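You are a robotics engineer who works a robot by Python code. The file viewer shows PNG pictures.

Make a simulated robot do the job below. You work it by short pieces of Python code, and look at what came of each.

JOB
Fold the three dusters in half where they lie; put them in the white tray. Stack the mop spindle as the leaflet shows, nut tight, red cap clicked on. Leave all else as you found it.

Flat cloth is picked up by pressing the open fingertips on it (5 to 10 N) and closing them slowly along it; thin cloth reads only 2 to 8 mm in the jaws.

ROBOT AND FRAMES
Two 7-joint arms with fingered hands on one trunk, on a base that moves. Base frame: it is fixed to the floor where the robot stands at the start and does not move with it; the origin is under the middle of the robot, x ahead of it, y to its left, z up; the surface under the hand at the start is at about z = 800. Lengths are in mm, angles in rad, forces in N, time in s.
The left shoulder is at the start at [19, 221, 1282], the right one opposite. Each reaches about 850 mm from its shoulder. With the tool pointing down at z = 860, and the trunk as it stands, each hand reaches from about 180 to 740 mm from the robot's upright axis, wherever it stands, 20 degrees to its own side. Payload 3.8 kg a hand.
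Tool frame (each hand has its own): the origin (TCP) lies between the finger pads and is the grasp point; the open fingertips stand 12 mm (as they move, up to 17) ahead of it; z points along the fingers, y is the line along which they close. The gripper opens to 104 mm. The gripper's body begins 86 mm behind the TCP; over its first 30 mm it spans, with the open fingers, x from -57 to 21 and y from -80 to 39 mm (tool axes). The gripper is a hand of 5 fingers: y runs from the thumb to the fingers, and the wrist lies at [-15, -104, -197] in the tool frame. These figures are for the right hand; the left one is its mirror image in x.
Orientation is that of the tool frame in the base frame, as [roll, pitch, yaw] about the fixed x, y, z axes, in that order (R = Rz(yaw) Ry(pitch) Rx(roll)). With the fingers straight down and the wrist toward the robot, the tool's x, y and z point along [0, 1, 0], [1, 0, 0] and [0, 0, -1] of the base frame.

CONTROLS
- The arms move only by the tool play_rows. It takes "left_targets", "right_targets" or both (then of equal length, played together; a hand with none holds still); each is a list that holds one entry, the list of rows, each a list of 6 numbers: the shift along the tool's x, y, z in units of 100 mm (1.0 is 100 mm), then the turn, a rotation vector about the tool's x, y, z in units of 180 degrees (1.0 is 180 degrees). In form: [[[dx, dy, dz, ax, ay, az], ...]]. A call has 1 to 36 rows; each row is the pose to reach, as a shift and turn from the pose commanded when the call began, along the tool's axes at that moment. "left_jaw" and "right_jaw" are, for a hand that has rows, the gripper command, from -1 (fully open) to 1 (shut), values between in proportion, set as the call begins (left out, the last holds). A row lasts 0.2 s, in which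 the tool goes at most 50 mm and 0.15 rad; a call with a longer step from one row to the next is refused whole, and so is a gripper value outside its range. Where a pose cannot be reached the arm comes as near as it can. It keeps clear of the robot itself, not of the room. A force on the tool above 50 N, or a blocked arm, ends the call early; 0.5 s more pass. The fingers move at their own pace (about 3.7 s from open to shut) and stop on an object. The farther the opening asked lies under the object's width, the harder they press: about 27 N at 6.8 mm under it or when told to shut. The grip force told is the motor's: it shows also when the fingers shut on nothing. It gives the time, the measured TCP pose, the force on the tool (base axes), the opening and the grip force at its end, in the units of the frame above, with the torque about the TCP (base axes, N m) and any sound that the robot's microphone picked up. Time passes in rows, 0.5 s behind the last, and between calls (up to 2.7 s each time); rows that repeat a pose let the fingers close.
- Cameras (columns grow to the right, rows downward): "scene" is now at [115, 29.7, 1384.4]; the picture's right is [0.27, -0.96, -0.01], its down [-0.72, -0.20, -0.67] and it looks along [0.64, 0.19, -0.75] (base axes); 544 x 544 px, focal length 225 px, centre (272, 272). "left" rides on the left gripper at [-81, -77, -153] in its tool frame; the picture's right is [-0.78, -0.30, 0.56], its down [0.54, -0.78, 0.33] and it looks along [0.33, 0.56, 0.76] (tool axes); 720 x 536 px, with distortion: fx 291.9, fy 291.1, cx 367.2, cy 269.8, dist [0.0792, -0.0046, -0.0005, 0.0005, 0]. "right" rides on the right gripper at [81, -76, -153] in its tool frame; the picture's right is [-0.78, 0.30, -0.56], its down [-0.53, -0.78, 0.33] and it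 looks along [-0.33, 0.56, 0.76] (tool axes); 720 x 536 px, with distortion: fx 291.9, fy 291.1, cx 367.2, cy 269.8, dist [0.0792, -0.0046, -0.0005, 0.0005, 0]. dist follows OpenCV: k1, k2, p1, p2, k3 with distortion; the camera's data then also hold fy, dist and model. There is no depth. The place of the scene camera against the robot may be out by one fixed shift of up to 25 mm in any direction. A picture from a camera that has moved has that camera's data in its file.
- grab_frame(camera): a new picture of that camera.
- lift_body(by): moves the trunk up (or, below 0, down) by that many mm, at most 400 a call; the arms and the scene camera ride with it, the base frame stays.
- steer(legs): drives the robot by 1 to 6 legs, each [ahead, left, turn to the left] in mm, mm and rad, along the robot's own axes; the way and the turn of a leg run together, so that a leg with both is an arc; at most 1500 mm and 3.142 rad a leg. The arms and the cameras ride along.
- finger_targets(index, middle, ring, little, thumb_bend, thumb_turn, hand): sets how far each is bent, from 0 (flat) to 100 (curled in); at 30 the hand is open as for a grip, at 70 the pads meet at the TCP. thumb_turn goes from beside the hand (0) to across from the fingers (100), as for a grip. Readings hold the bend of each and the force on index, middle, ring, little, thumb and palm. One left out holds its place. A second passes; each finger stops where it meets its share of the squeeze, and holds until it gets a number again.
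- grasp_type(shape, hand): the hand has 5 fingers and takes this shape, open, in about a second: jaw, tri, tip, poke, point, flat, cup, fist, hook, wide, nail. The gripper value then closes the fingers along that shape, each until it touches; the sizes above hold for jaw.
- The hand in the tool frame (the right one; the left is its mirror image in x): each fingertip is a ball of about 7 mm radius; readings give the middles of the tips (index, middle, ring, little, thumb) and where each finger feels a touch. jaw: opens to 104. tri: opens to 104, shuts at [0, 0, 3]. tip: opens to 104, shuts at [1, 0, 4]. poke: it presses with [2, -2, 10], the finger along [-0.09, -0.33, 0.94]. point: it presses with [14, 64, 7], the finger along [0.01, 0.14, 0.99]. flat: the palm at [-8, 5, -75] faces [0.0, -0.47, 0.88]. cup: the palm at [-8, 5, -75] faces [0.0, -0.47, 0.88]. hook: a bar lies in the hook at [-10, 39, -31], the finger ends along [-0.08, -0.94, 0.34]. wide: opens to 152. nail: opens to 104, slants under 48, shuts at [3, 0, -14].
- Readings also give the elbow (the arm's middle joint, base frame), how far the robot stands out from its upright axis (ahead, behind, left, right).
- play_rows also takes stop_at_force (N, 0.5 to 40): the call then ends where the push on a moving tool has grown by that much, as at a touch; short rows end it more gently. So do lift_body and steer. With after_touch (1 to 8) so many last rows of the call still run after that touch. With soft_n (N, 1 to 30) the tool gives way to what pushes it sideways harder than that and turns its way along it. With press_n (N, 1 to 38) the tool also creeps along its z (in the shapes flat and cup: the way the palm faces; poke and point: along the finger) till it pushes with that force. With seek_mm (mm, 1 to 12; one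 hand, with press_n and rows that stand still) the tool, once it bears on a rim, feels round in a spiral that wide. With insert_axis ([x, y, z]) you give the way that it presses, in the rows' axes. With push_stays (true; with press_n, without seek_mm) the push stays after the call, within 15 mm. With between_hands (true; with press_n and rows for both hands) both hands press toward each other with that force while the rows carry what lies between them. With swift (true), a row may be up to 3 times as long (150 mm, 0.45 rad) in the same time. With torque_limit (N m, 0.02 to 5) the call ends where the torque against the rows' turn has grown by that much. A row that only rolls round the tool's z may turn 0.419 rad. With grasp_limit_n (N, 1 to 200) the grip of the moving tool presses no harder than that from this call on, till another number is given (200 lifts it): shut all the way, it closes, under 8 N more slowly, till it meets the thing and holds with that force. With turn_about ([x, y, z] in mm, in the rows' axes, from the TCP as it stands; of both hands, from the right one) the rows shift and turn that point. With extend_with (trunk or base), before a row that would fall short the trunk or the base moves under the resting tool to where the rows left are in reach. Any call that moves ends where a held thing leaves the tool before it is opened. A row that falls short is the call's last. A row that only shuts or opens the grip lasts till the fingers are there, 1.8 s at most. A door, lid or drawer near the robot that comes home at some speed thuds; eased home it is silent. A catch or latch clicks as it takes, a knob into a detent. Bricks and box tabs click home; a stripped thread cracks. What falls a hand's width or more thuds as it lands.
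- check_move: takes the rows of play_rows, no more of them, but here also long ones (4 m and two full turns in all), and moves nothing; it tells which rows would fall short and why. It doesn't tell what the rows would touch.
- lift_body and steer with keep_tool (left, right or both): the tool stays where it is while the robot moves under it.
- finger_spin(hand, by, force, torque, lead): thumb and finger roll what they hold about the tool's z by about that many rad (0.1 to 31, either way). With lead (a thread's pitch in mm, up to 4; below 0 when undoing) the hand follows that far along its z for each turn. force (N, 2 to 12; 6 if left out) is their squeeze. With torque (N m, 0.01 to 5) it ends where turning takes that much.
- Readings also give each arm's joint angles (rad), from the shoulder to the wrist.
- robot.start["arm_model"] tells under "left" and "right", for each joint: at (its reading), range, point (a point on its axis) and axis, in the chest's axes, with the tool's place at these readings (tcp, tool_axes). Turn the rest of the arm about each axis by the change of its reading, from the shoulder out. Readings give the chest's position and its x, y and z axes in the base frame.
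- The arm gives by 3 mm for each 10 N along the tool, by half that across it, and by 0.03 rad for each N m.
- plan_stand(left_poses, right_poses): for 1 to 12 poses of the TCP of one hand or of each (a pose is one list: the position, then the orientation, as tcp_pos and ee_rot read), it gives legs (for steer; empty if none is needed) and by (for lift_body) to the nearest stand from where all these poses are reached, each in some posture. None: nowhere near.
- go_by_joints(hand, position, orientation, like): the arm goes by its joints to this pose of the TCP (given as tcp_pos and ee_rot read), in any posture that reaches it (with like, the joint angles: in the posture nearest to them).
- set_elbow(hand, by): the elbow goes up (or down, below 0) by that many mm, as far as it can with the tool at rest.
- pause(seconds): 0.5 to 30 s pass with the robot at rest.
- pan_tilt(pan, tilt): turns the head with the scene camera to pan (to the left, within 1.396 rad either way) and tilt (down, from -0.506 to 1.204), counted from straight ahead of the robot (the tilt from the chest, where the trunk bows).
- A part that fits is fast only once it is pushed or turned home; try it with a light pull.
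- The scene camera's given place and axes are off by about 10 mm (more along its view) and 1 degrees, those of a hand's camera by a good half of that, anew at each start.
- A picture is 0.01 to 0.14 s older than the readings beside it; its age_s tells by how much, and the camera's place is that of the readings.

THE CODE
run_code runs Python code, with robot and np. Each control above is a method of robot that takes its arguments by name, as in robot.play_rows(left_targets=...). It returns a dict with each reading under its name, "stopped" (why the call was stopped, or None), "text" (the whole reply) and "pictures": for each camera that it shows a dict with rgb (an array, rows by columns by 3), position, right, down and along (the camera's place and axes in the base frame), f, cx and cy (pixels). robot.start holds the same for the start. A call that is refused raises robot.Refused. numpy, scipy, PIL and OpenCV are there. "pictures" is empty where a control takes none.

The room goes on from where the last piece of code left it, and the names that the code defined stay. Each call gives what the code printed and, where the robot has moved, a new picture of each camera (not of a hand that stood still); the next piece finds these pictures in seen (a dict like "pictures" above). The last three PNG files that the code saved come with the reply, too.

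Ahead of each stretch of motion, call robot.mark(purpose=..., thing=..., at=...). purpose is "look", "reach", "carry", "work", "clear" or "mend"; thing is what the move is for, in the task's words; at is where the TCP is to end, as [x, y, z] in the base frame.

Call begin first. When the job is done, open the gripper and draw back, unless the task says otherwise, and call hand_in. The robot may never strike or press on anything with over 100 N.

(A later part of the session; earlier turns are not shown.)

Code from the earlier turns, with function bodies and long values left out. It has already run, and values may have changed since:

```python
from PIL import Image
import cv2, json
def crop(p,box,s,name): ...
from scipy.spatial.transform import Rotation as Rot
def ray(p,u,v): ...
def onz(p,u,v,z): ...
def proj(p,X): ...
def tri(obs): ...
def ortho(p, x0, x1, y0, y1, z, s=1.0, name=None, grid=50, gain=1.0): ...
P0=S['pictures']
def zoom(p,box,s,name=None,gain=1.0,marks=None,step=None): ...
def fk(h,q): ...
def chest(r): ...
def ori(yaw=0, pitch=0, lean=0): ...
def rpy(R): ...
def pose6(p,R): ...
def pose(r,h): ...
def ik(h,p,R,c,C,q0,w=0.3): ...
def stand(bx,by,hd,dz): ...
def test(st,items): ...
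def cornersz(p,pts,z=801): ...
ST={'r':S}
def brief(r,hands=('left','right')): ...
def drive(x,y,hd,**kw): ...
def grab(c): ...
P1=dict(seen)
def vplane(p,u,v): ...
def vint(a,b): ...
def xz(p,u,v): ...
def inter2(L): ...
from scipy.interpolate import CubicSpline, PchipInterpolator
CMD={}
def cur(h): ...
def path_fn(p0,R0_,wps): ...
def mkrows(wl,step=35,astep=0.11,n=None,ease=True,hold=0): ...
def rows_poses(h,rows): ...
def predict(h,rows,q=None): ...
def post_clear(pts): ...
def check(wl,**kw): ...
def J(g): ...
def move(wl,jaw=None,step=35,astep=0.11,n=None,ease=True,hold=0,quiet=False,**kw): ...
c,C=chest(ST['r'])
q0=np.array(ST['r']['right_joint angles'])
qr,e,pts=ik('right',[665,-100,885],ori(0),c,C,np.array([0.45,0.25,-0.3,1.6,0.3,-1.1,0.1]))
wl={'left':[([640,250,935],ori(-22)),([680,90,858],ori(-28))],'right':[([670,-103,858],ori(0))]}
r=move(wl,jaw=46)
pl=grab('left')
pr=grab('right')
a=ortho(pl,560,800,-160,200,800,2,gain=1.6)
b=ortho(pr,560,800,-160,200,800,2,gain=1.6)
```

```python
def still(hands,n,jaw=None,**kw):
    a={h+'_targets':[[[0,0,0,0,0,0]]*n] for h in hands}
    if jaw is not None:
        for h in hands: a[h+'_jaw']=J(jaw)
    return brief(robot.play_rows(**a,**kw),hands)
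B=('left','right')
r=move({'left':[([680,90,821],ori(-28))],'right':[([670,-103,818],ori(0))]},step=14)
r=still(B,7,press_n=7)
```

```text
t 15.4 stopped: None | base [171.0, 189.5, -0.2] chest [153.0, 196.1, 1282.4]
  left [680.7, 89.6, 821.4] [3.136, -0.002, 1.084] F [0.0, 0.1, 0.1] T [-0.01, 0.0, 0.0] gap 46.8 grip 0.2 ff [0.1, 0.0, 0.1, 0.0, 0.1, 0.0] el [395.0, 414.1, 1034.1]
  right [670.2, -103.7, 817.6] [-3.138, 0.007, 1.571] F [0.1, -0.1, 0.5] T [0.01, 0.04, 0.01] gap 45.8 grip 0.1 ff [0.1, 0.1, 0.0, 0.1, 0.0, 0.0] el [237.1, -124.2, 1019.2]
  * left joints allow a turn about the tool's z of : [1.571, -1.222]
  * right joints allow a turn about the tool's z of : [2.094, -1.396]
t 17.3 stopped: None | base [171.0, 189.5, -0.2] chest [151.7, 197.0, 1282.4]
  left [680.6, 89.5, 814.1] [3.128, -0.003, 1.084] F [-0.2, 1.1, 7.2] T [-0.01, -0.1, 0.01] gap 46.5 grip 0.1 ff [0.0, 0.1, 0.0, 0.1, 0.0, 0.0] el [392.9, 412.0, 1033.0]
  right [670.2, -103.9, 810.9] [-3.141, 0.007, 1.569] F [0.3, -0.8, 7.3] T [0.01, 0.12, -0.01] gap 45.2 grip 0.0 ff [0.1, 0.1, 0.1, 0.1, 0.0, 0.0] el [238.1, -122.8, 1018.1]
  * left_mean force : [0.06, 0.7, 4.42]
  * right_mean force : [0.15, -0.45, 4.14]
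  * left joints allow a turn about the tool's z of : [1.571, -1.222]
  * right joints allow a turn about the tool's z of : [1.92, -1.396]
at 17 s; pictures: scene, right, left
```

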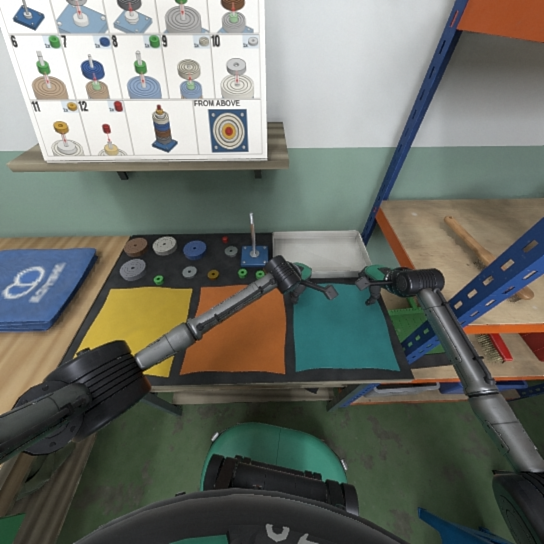

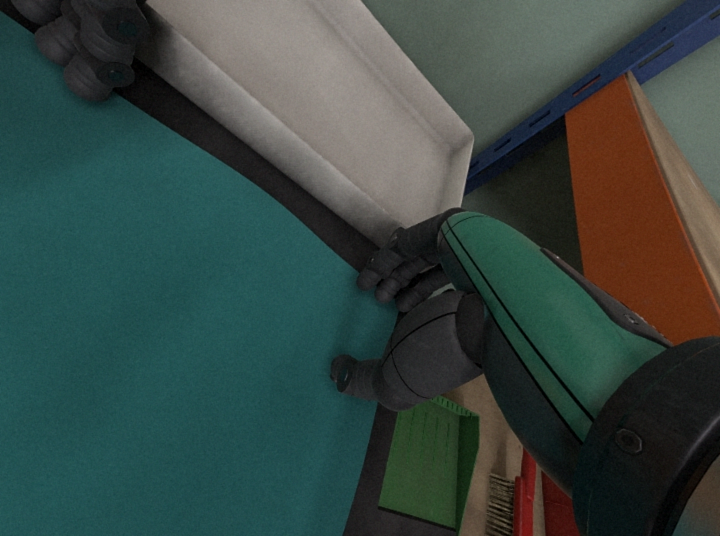

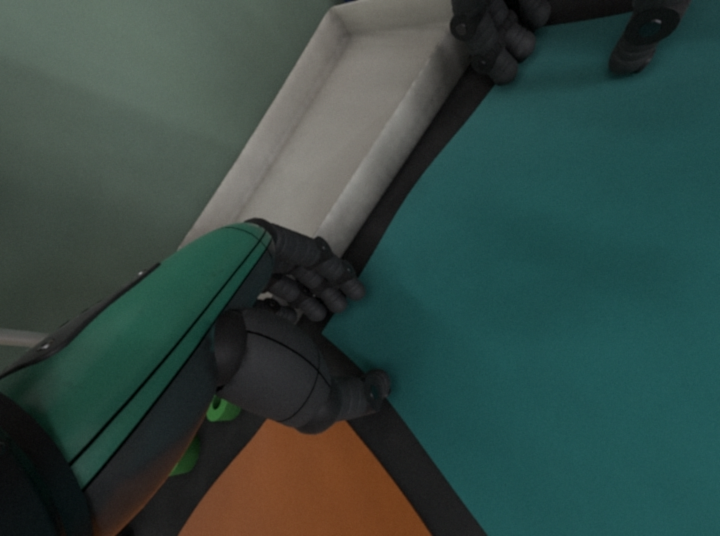

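```python
P3=dict(seen)
r=still(B,10,jaw=0,press_n=7)
robot.mark(purpose='work',thing='teal duster',at=[490,-98,825])
pl,Rl=pose(r,'left');pr,Rr=pose(r,'right')
r=move({'left':[([668,91,850],ori(-28))],'right':[([658,-103,847],ori(0))]},step=12)
a=zoom(grab('left'),(240,200,520,450),2.5,None,1.8);b=zoom(grab('right'),(230,180,510,430),2.5,None,1.8)
Image.fromarray(np.hstack([a,b])).save('a.png')
```

```text
t 19.4 stopped: stopped in row 1 (left hand): the held thing left the tool; the commanded pose is now the measured one | base [170.9, 189.6, -0.2] chest [152.6, 196.6, 1282.2]
  left [681.2, 89.6, 814.1] [3.13, -0.004, 1.084] F [1.0, 1.1, 4.7] T [0.0, -0.03, 0.0] gap 10.1 grip 0.0 ff [0.1, 0.0, 0.1, 0.0, 0.0, 0.1] el [392.9, 412.0, 1033.0]
  right [671.9, -102.9, 811.0] [3.131, 0.006, 1.569] F [0.7, -0.6, 0.3] T [0.1, 0.01, 0.06] gap 17.7 grip 3.2 ff [0.0, 0.1, 0.0, 0.0, 0.0, 0.1] el [236.0, -121.9, 1018.1]
  * left joints allow a turn about the tool's z of : [1.571, -1.222]
  * right joints allow a turn about the tool's z of : [1.92, -1.396]
  * stopped in row 1 (left hand) : the held thing left the tool; the commanded pose is now the measured one
t 20.4 stopped: stopped in row 2 (right hand): the held thing left the tool; the commanded pose is now the measured one | base [170.9, 189.5, -0.2] chest [152.8, 196.5, 1282.3]
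  left [675.0, 90.0, 827.3] [3.131, -0.002, 1.084] F [-0.3, 0.2, -0.1] T [-0.02, -0.04, 0.0] gap 0.0 grip 19.5 ff [0.1, 0.0, 0.0, 0.0, 0.0, 0.0] el [391.0, 417.2, 1032.1]
  right [665.6, -103.2, 826.6] [3.138, 0.005, 1.569] F [0.0, -0.2, 0.2] T [0.05, 0.04, 0.02] gap 0.0 grip 0.0 ff [0.0, 0.0, 0.0, 0.0, 0.0, 0.0] el [231.1, -125.9, 1017.0]
  * left joints allow a turn about the tool's z of : [1.745, -1.222]
  * right joints allow a turn about the tool's z of : [2.094, -1.571]
  * stopped in row 2 (right hand) : the held thing left the tool; the commanded pose is now the measured one
at 21 s; pictures: scene, right, left, a.png
```

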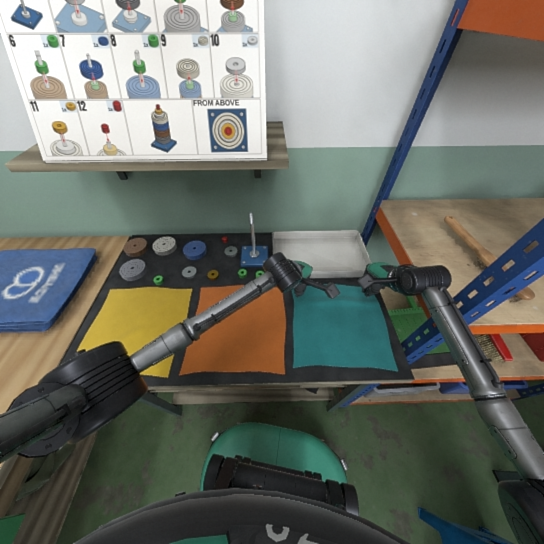

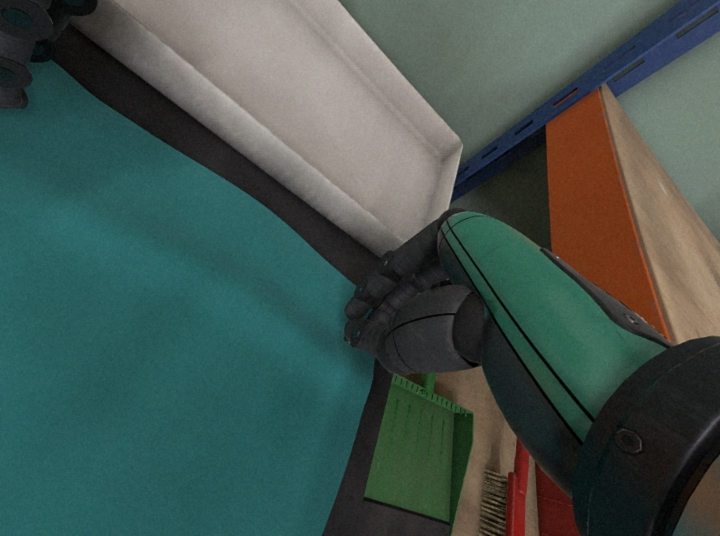

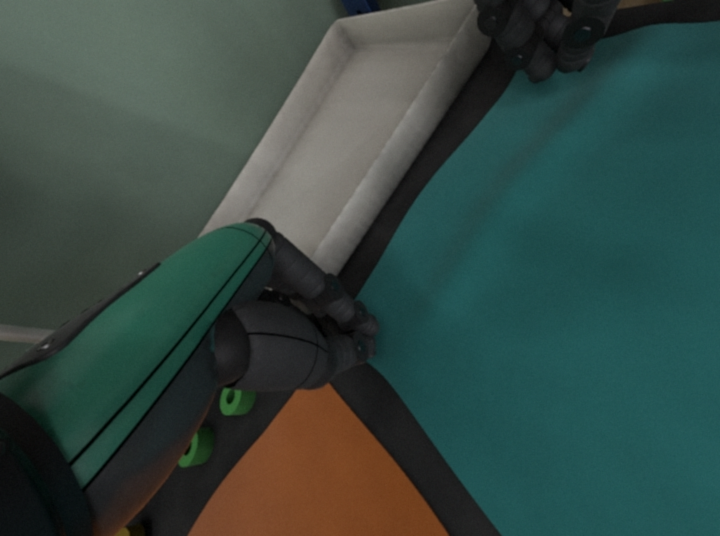

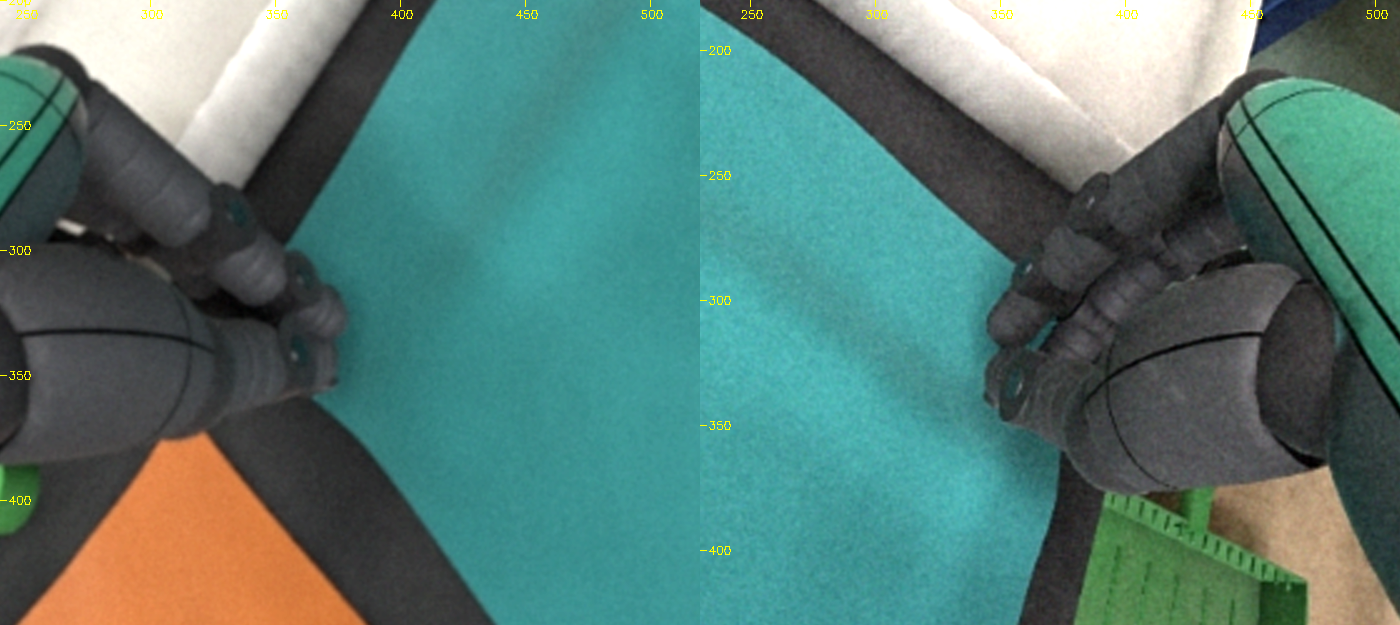

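```python
r=brief(robot.pause(seconds=0.5))
print(r['left_fingertips'],r['right_fingertips'],r['left_bend'],r['right_bend'])
pl=grab('left');pr=grab('right')
a=ortho(pl,500,780,-170,170,803,2,gain=2.0);b=ortho(pr,500,780,-170,170,799,2,gain=2.0)
Image.fromarray(np.hstack([a,b])).save('a.png')
ortho(grab('scene'),420,780,-200,200,800,2.5,'b.png',gain=1.4)
```

```text
t 23.2 stopped: None | base [171.0, 189.5, -0.2] chest [153.1, 196.3, 1282.3]
  left [675.4, 89.6, 827.3] [3.131, -0.002, 1.084] F [-0.1, -0.2, -0.2] T [0.03, -0.03, 0.01] gap 0.0 grip 2.9 ff [0.1, 0.0, 0.0, 0.0, 0.0, 0.1] el [391.9, 416.9, 1033.1]
  right [665.8, -103.3, 826.4] [3.14, 0.005, 1.569] F [0.2, -0.2, 0.0] T [0.04, 0.03, 0.01] gap 0.0 grip 3.1 ff [0.0, 0.0, 0.0, 0.0, 0.1, 0.0] el [231.9, -125.9, 1018.1]
  * left_mean force : [-0.04, -0.22, -0.19]
  * right_mean force : [0.13, -0.13, -0.02]
[[-6.5, 1.3, 3.8], [11.7, 4.4, 4.7], [28.2, 3.7, -0.3], [42.8, 5.8, -11.6], [2.2, -7.0, 3.1]] [[6.2, 6.4, 5.0], [-11.6, 1.8, 3.6], [-27.9, 2.6, -0.1], [-42.8, 5.5, -12.3], [0.4, -5.0, 3.0]] [70.0, 71.0, 71.0, 71.0, 70.0, 100.0] [69.0, 71.0, 71.0, 71.0, 70.0, 100.0]
at 24 s; pictures: scene, a.png, b.png
```

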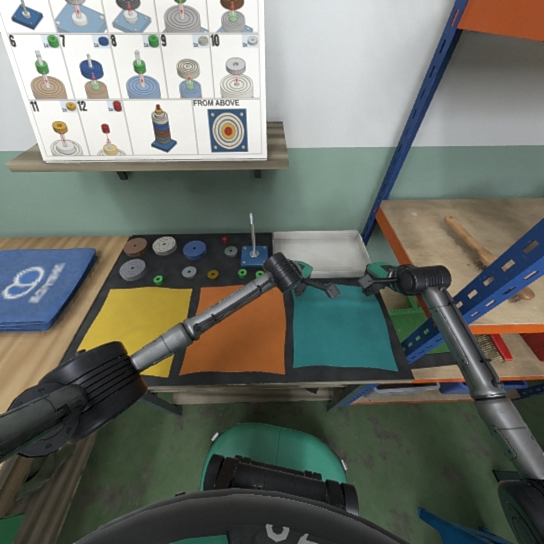

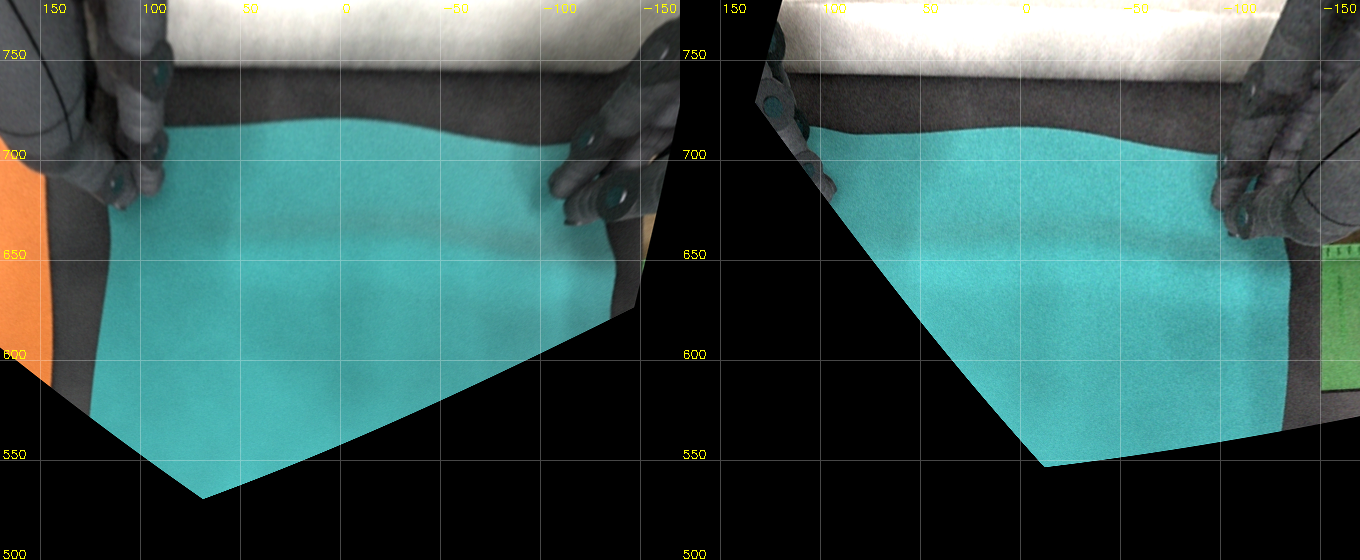

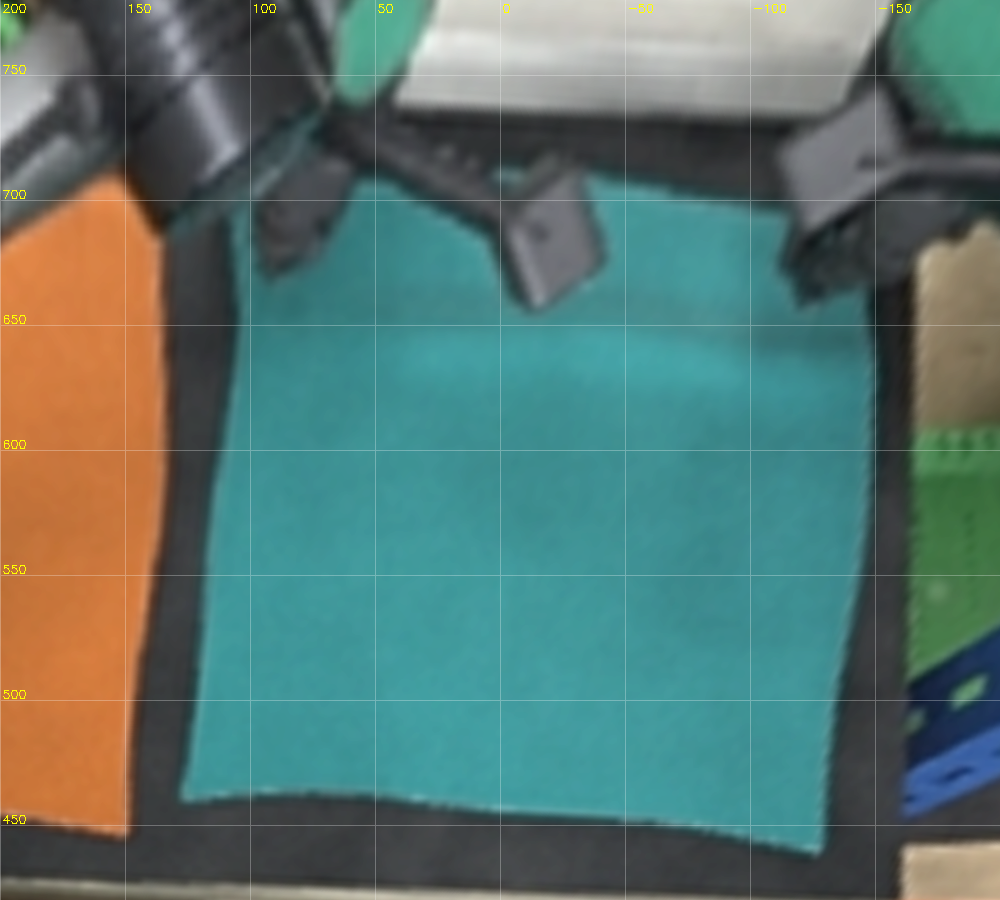

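```python
def enh(im):
    g=im[...,1].astype(np.float32)+im[...,2]
    g=cv2.GaussianBlur(g,(0,0),2.5);bg=cv2.GaussianBlur(g,(0,0),35)
    return np.clip(128+(g/bg-1)*900,0,255).astype(np.uint8)
def avg(c,n=6):
    ps=[grab(c) for i in range(n)];p=dict(ps[0]);p['rgb']=np.mean([x['rgb'] for x in ps],0).round().astype(np.uint8);return p
pl=avg('left');pr=avg('right')
a=ortho(pl,500,780,-170,170,803,2,gain=2.0,grid=0);b=ortho(pr,500,780,-170,170,799,2,gain=2.0,grid=0)
Image.fromarray(np.hstack([enh(a),enh(b)])).save('a.png')
```

```text
code17:5: RuntimeWarning: invalid value encountered in divide
  return np.clip(128+(g/bg-1)*900,0,255).astype(np.uint8)
code17:5: RuntimeWarning: invalid value encountered in cast
  return np.clip(128+(g/bg-1)*900,0,255).astype(np.uint8)
at 27 s; pictures: a.png
```

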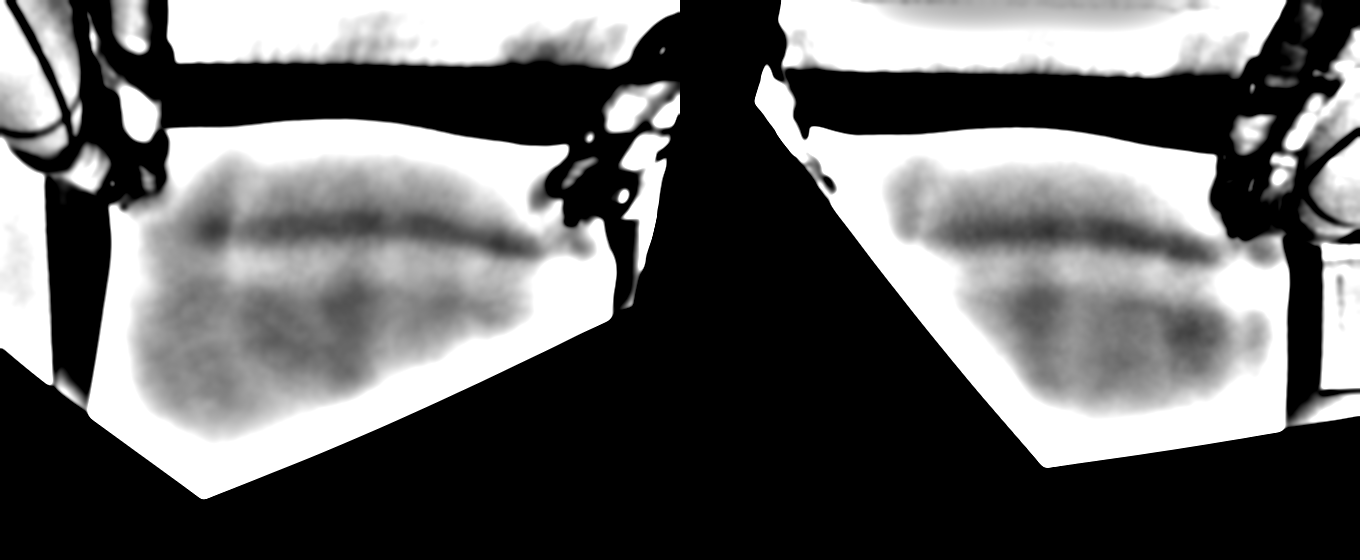

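```python
robot.mark(purpose='mend',thing='teal duster',at=[651,-103,811])
r=move({'left':[([663,86,824],ori(-26))],'right':[([651,-103,821],ori(0))]},jaw=78,n=8,hold=5,quiet=True)
print(r['left_finger_gap'],r['right_finger_gap'])
r=still(B,8,press_n=8)
r=still(B,5,jaw=50,press_n=8)
def both(name='a.png',g=1.8):
    a=zoom(grab('left'),(240,200,520,450),2.5,None,g);b=zoom(grab('right'),(230,180,510,430),2.5,None,g)
    Image.fromarray(np.hstack([a,b])).save(name)
both()
```

```text
77.1 78.1
t 31.8 stopped: None | base [171.0, 189.5, -0.2] chest [151.2, 197.0, 1282.2]
  left [663.2, 86.0, 813.8] [3.127, -0.004, 1.115] F [-1.6, 2.2, 8.3] T [-0.05, -0.3, 0.01] gap 75.0 grip 0.1 ff [0.1, 0.0, 0.0, 0.0, 0.0, 0.0] el [382.1, 411.8, 1027.0]
  right [650.8, -103.0, 810.3] [3.133, 0.007, 1.565] F [-0.2, -1.5, 7.2] T [-0.01, -0.13, -0.06] gap 77.2 grip 0.1 ff [0.0, 0.0, 0.0, 0.0, 0.0, 0.1] el [217.2, -126.0, 1013.0]
  * left_mean force : [-0.46, 1.16, 4.74]
  * right_mean force : [0.0, -0.67, 4.44]
  * left joints allow a turn about the tool's z of : [1.745, -1.047]
  * right joints allow a turn about the tool's z of : [2.269, -1.571]
t 33.9 stopped: stopped in row 1 (right hand): the held thing left the tool; the commanded pose is now the measured one | base [170.9, 189.5, -0.2] chest [153.3, 196.4, 1282.3]
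  left [665.5, 85.0, 813.6] [3.124, -0.002, 1.112] F [0.8, -0.5, 1.3] T [-0.01, -0.05, -0.03] gap 28.9 grip 6.2 ff [0.0, 0.0, 0.0, 0.0, 0.1, 0.0] el [382.1, 411.8, 1027.0]
  right [655.0, -102.8, 811.2] [3.124, 0.0, 1.571] F [2.3, -0.4, 3.3] T [0.06, 0.1, 0.03] gap 53.4 grip 0.0 ff [0.1, 0.1, 0.0, 0.1, 0.0, 0.0] el [218.0, -126.0, 1012.9]
  * left joints allow a turn about the tool's z of : [1.745, -1.047]
  * right joints allow a turn about the tool's z of : [2.269, -1.571]
  * stopped in row 1 (right hand) : the held thing left the tool; the commanded pose is now the measured one
at 34 s; pictures: scene, right, left, a.png
```

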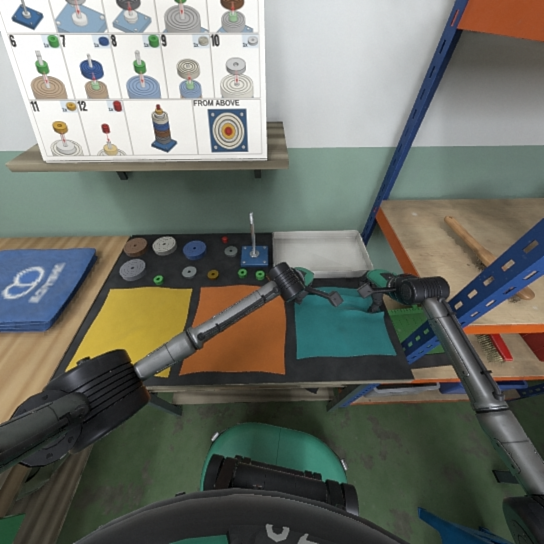

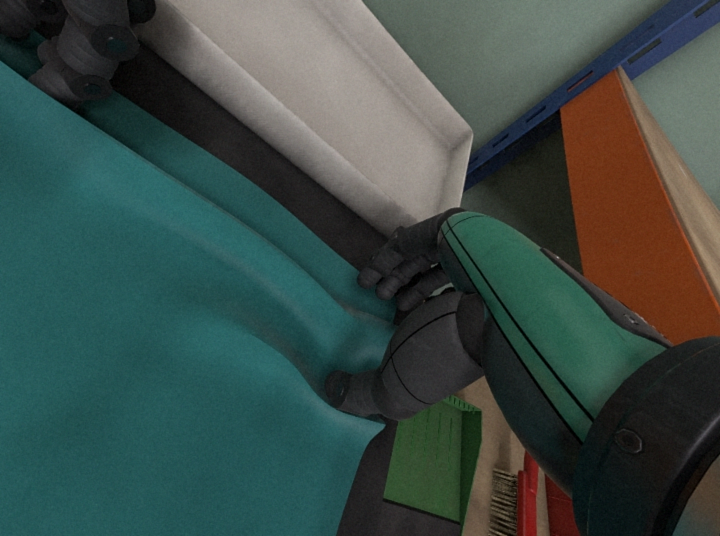

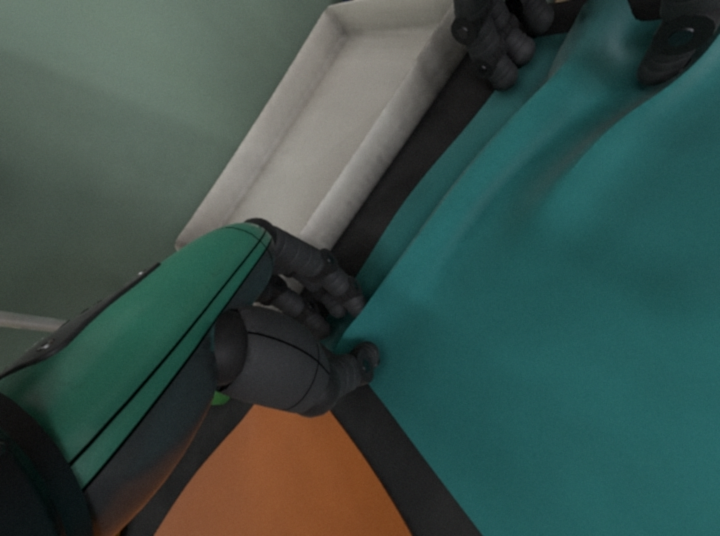

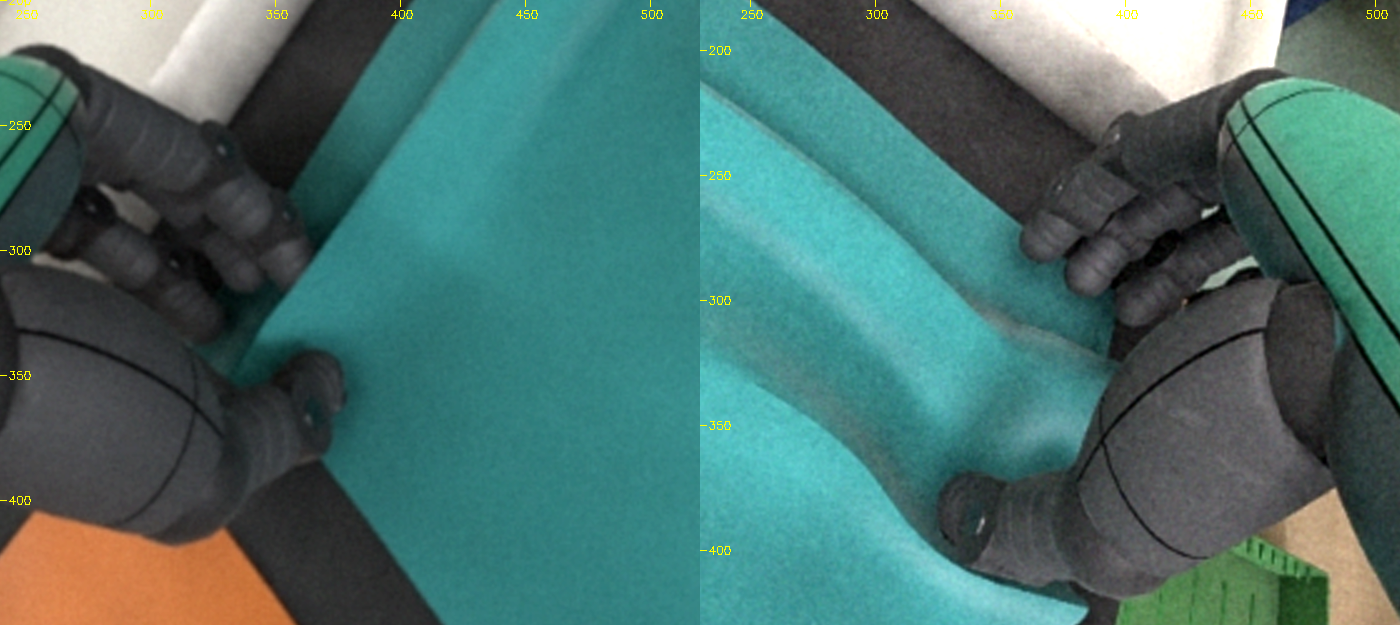

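```python
r=still(B,4,press_n=7)
print(r['left_fingertips'],r['right_fingertips'])
r=still(B,10,jaw=0,press_n=7)
print(r['left_fingertips'],r['right_fingertips'])
both()
```

```text
t 35.5 stopped: None | base [170.9, 189.5, -0.2] chest [151.4, 197.0, 1282.5]
  left [665.6, 84.8, 814.0] [3.121, -0.002, 1.112] F [2.4, 0.3, 6.0] T [-0.02, -0.08, -0.02] gap 25.0 grip 0.8 ff [0.0, 0.1, 0.0, 0.0, 0.0, 0.0] el [383.0, 410.9, 1026.9]
  right [652.8, -102.8, 810.5] [3.134, -0.002, 1.571] F [-4.6, 0.4, 7.5] T [0.03, 0.34, 0.0] gap 52.8 grip 0.1 ff [0.0, 0.1, 0.1, 0.0, 0.0, 0.0] el [219.1, -126.0, 1014.0]
  * left_mean force : [1.69, -0.01, 5.44]
  * right_mean force : [-1.99, -0.08, 6.55]
  * left joints allow a turn about the tool's z of : [1.745, -1.047]
  * right joints allow a turn about the tool's z of : [2.269, -1.571]
[[-6.1, 14.0, 4.1], [11.2, 25.4, 3.3], [26.6, 15.1, -0.1], [43.7, 17.3, -11.5], [-0.1, -16.5, 1.9]] [[7.0, 31.8, 3.5], [-11.9, 31.8, 3.5], [-28.6, 32.0, 0.1], [-43.3, 33.4, -11.7], [-0.3, -36.8, 3.5]]
t 42.5 stopped: None | base [171.0, 189.5, -0.2] chest [151.7, 197.0, 1282.5]
  left [664.8, 84.4, 815.0] [3.122, 0.0, 1.113] F [0.2, 1.0, 7.2] T [-0.07, 0.03, -0.03] gap 1.8 grip 26.8 ff [0.1, 0.1, 0.0, 0.0, 0.0, 0.1] el [381.8, 411.0, 1027.1]
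  right [654.7, -103.1, 811.1] [3.128, 0.0, 1.571] F [-0.2, -0.8, 7.7] T [0.08, 0.27, 0.04] gap 50.1 grip 0.0 ff [0.1, 0.1, 0.0, 0.1, 0.1, 0.0] el [219.1, -126.0, 1014.0]
  * left_mean force : [0.08, 0.78, 7.41]
  * right_mean force : [-0.3, -0.75, 6.88]
  * left joints allow a turn about the tool's z of : [1.745, -1.047]
  * right joints allow a turn about the tool's z of : [2.269, -1.571]
[[-6.8, 8.2, 4.7], [10.9, 10.3, 1.5], [26.3, 3.0, 0.2], [43.5, 4.8, -12.0], [-0.9, -2.7, 1.4]] [[7.0, 31.8, 3.5], [-11.7, 31.9, 4.4], [-28.6, 32.0, 0.1], [-43.3, 33.4, -11.7], [-0.4, -32.4, 3.0]]
at 43 s; pictures: scene, right, left, a.png
```

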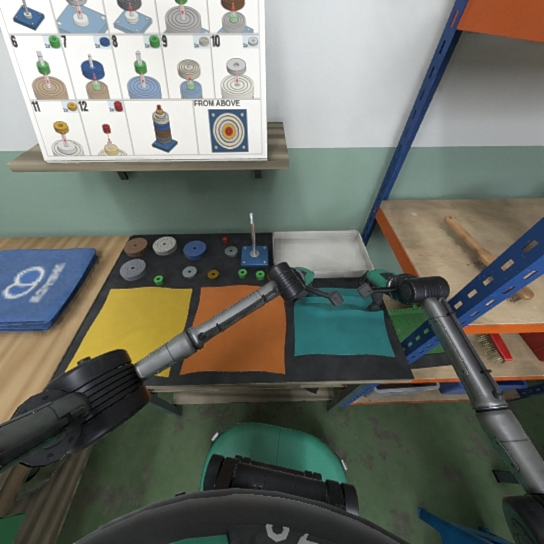

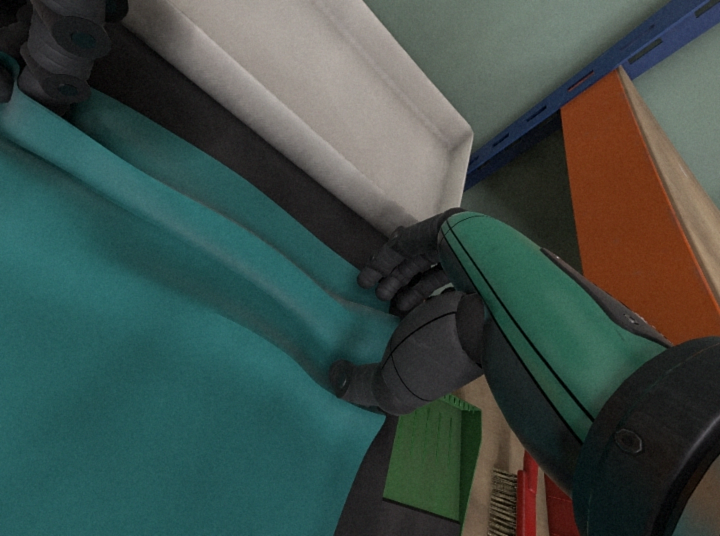

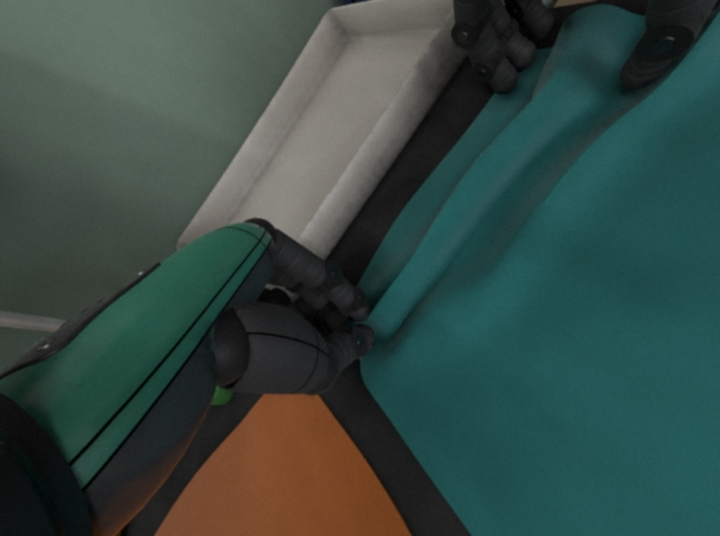

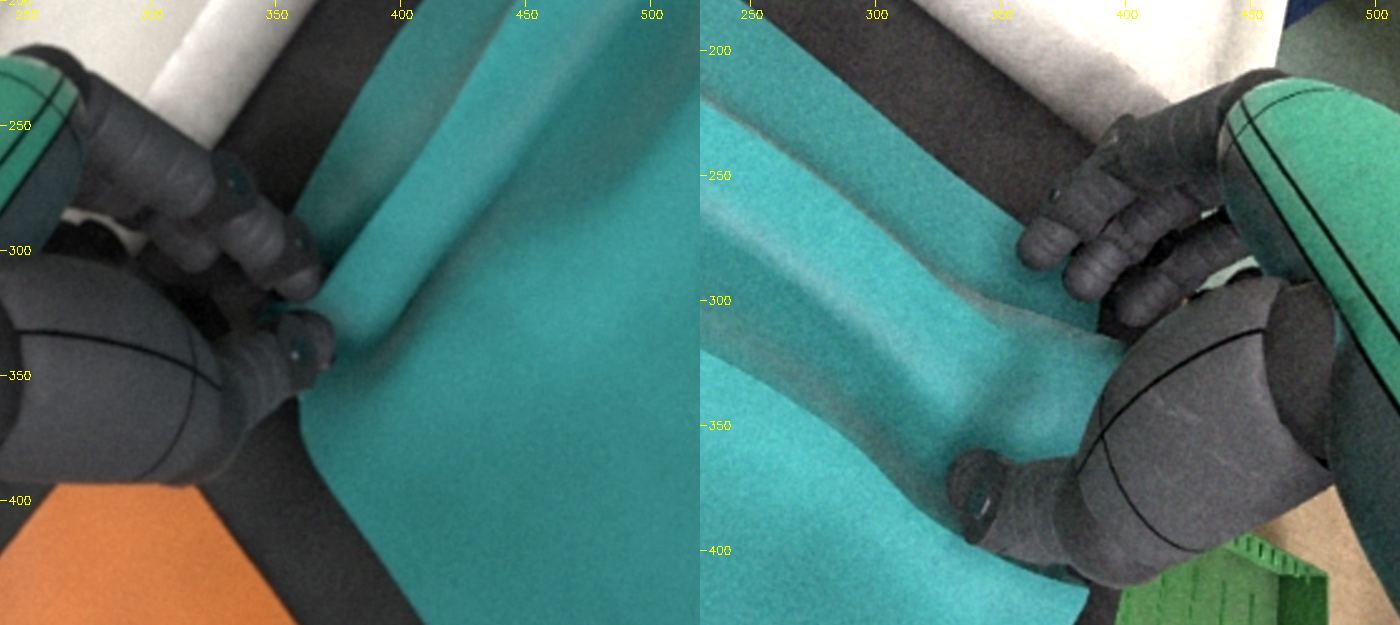

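```python
print(r['text'])
r=still(('right',),6,jaw=0,press_n=6)
print(r['right_fingertips'],r['right_bend'])
both()
```

```text
time: 42.5
left_tcp_pos: [664.8, 84.4, 815.0]
left_ee_rot: [3.122, 0.0, 1.113]
left_wrist_force: [0.2, 1.0, 7.2]
left_mean force: [0.08, 0.78, 7.41]
left_ft_torque: [-0.07, 0.03, -0.03]
left_finger_gap: 1.8
left_finger_force: 26.8
left_shape: jaw
left_bend: [67.0, 69.0, 71.0, 71.0, 71.0, 100.0]
left_finger forces: [0.1, 0.1, 0.0, 0.0, 0.0, 0.1]
left_fingertips: [[-6.8, 8.2, 4.7], [10.9, 10.3, 1.5], [26.3, 3.0, 0.2], [43.5, 4.8, -12.0], [-0.9, -2.7, 1.4]]
left_joint angles: [0.471, 0.197, -0.85, 1.438, 0.086, -1.037, 0.621]
left_elbow: [381.8, 411.0, 1027.1]
right_tcp_pos: [654.7, -103.1, 811.1]
right_ee_rot: [3.128, 0.0, 1.571]
right_wrist_force: [-0.2, -0.8, 7.7]
right_mean force: [-0.3, -0.75, 6.88]
right_ft_torque: [0.08, 0.27, 0.04]
right_finger_gap: 50.1
right_finger_force: 0.0
right_shape: jaw
right_bend: [51.0, 51.0, 51.0, 51.0, 51.0, 100.0]
right_finger forces: [0.1, 0.1, 0.0, 0.1, 0.1, 0.0]
right_fingertips: [[7.0, 31.8, 3.5], [-11.7, 31.9, 4.4], [-28.6, 32.0, 0.1], [-43.3, 33.4, -11.7], [-0.4, -32.4, 3.0]]
right_joint angles: [0.251, 0.312, -0.293, 1.503, 0.319, -0.976, 0.066]
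right_elbow: [219.1, -126.0, 1014.0]
left joints allow a turn about the tool's z of: [1.745, -1.047]
right joints allow a turn about the tool's z of: [2.269, -1.571]
trunk travel left (down, up): [-353.0, 103.0]
robot x, y, heading: [171.0, 189.5, -0.2]
stands out: [600.0, 360.0, 340.0, 370.0]
chest position: [151.7, 197.0, 1282.5]
chest axes: [[0.9795, -0.1995, -0.0284], [0.1996, 0.9799, -0.0003], [0.0279, -0.0054, 0.9996]]
head pan, tilt: [0.152, 0.85]
t 44.1 stopped: None | base [171.0, 189.5, -0.2] chest [151.9, 196.8, 1282.5]
  right [653.8, -102.9, 810.9] [3.129, 0.0, 1.571] F [0.6, -0.8, 5.5] T [0.03, 0.18, 0.03] gap 49.7 grip 0.0 ff [0.0, 0.1, 0.1, 0.0, 0.0, 0.0] el [218.0, -126.0, 1014.1]
  * left_mean force : [0.19, 1.32, 7.37]
  * right_mean force : [-0.17, -0.81, 6.34]
  * right joints allow a turn about the tool's z of : [2.269, -1.571]
[[7.0, 31.8, 3.5], [-11.7, 31.9, 4.4], [-28.6, 32.0, 0.1], [-43.3, 33.4, -11.7], [-0.4, -32.4, 3.0]] [51.0, 50.0, 51.0, 51.0, 51.0, 100.0]
at 44 s; pictures: scene, a.png
```

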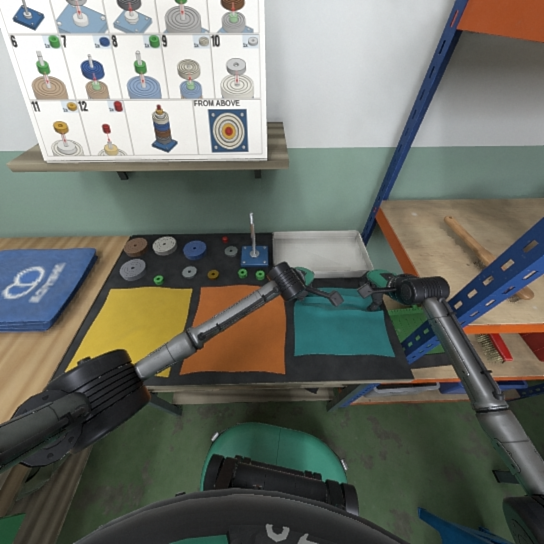

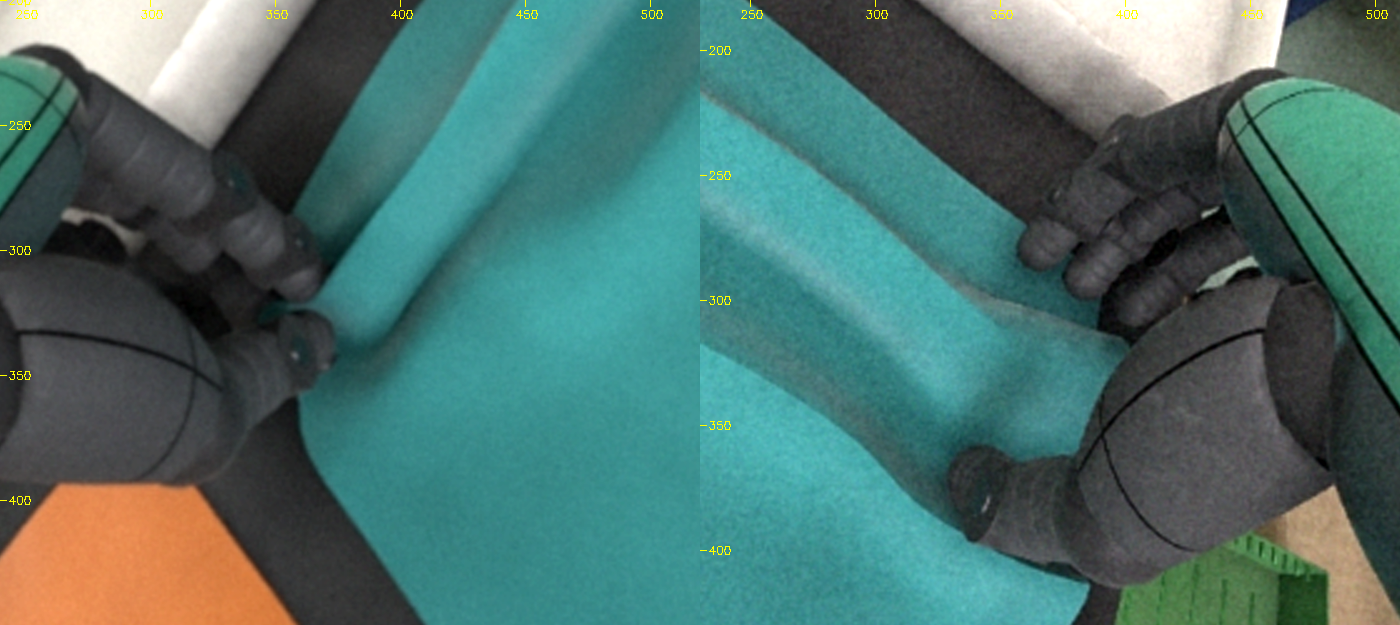

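```python
r=still(('right',),5,jaw=28,press_n=6)
print(r['right_fingertips'],r['right_bend'])
both()
```

```text
t 50.1 stopped: None | base [171.0, 189.5, -0.2] chest [151.8, 196.9, 1282.5]
  right [654.2, -103.0, 811.0] [3.128, 0.0, 1.571] F [1.1, -0.8, 6.8] T [0.03, 0.29, 0.04] gap 50.4 grip 0.1 ff [0.1, 0.0, 0.0, 0.1, 0.1, 0.0] el [218.9, -125.9, 1014.0]
  * left_mean force : [0.05, 1.26, 7.46]
  * right_mean force : [0.88, -0.57, 6.32]
  * right joints allow a turn about the tool's z of : [2.269, -1.571]
[[7.0, 31.8, 3.5], [-11.7, 31.9, 4.4], [-28.6, 32.0, 0.1], [-43.3, 33.4, -11.7], [-0.4, -32.4, 3.0]] [51.0, 51.0, 51.0, 51.0, 52.0, 100.0]
at 50 s; pictures: scene, a.png
```

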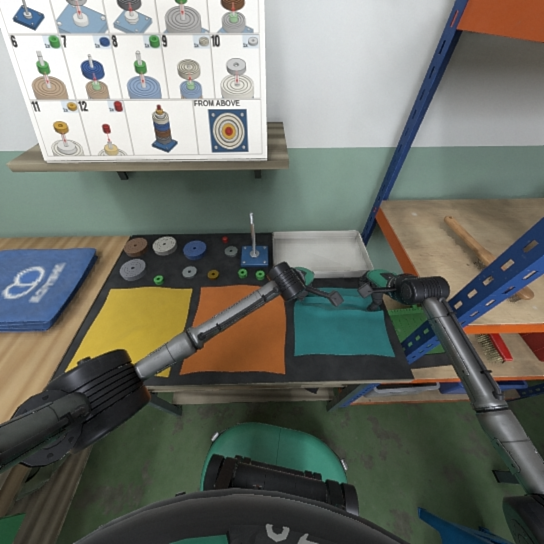

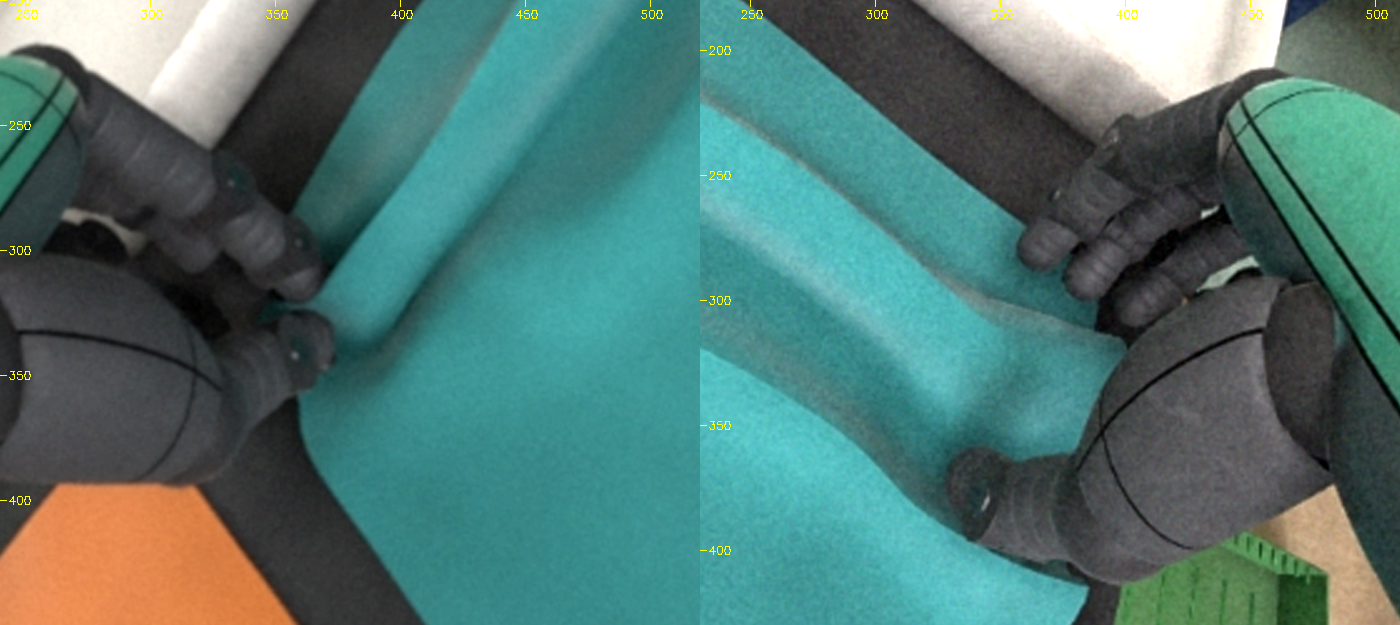

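```python
p,R=pose(r,'right')
r=move({'right':[(p+[0,0,1.0],ori(0,-1.5))]},jaw=0,n=2,hold=6)
print(r['right_fingertips'],r['right_bend'])
both()
```

```text
t 51.8 stopped: None | base [171.0, 189.5, -0.2] chest [151.9, 196.8, 1282.5]
  right [654.4, -102.8, 810.9] [-3.124, 0.002, 1.571] F [0.3, -1.0, 5.6] T [-0.03, -0.16, -0.02] gap 50.1 grip 0.0 ff [0.0, 0.0, 0.1, 0.0, 0.0, 0.0] el [224.9, -126.1, 1016.0]
  * left_mean force : [-0.06, 1.5, 7.58]
  * right_mean force : [0.86, -0.83, 4.9]
  * right joints allow a turn about the tool's z of : [2.094, -1.571]
[[7.0, 31.8, 3.5], [-11.7, 31.9, 4.4], [-28.6, 32.0, 0.1], [-43.3, 33.4, -11.7], [-0.4, -32.4, 3.0]] [51.0, 51.0, 51.0, 51.0, 52.0, 100.0]
at 52 s; pictures: scene, a.png
```

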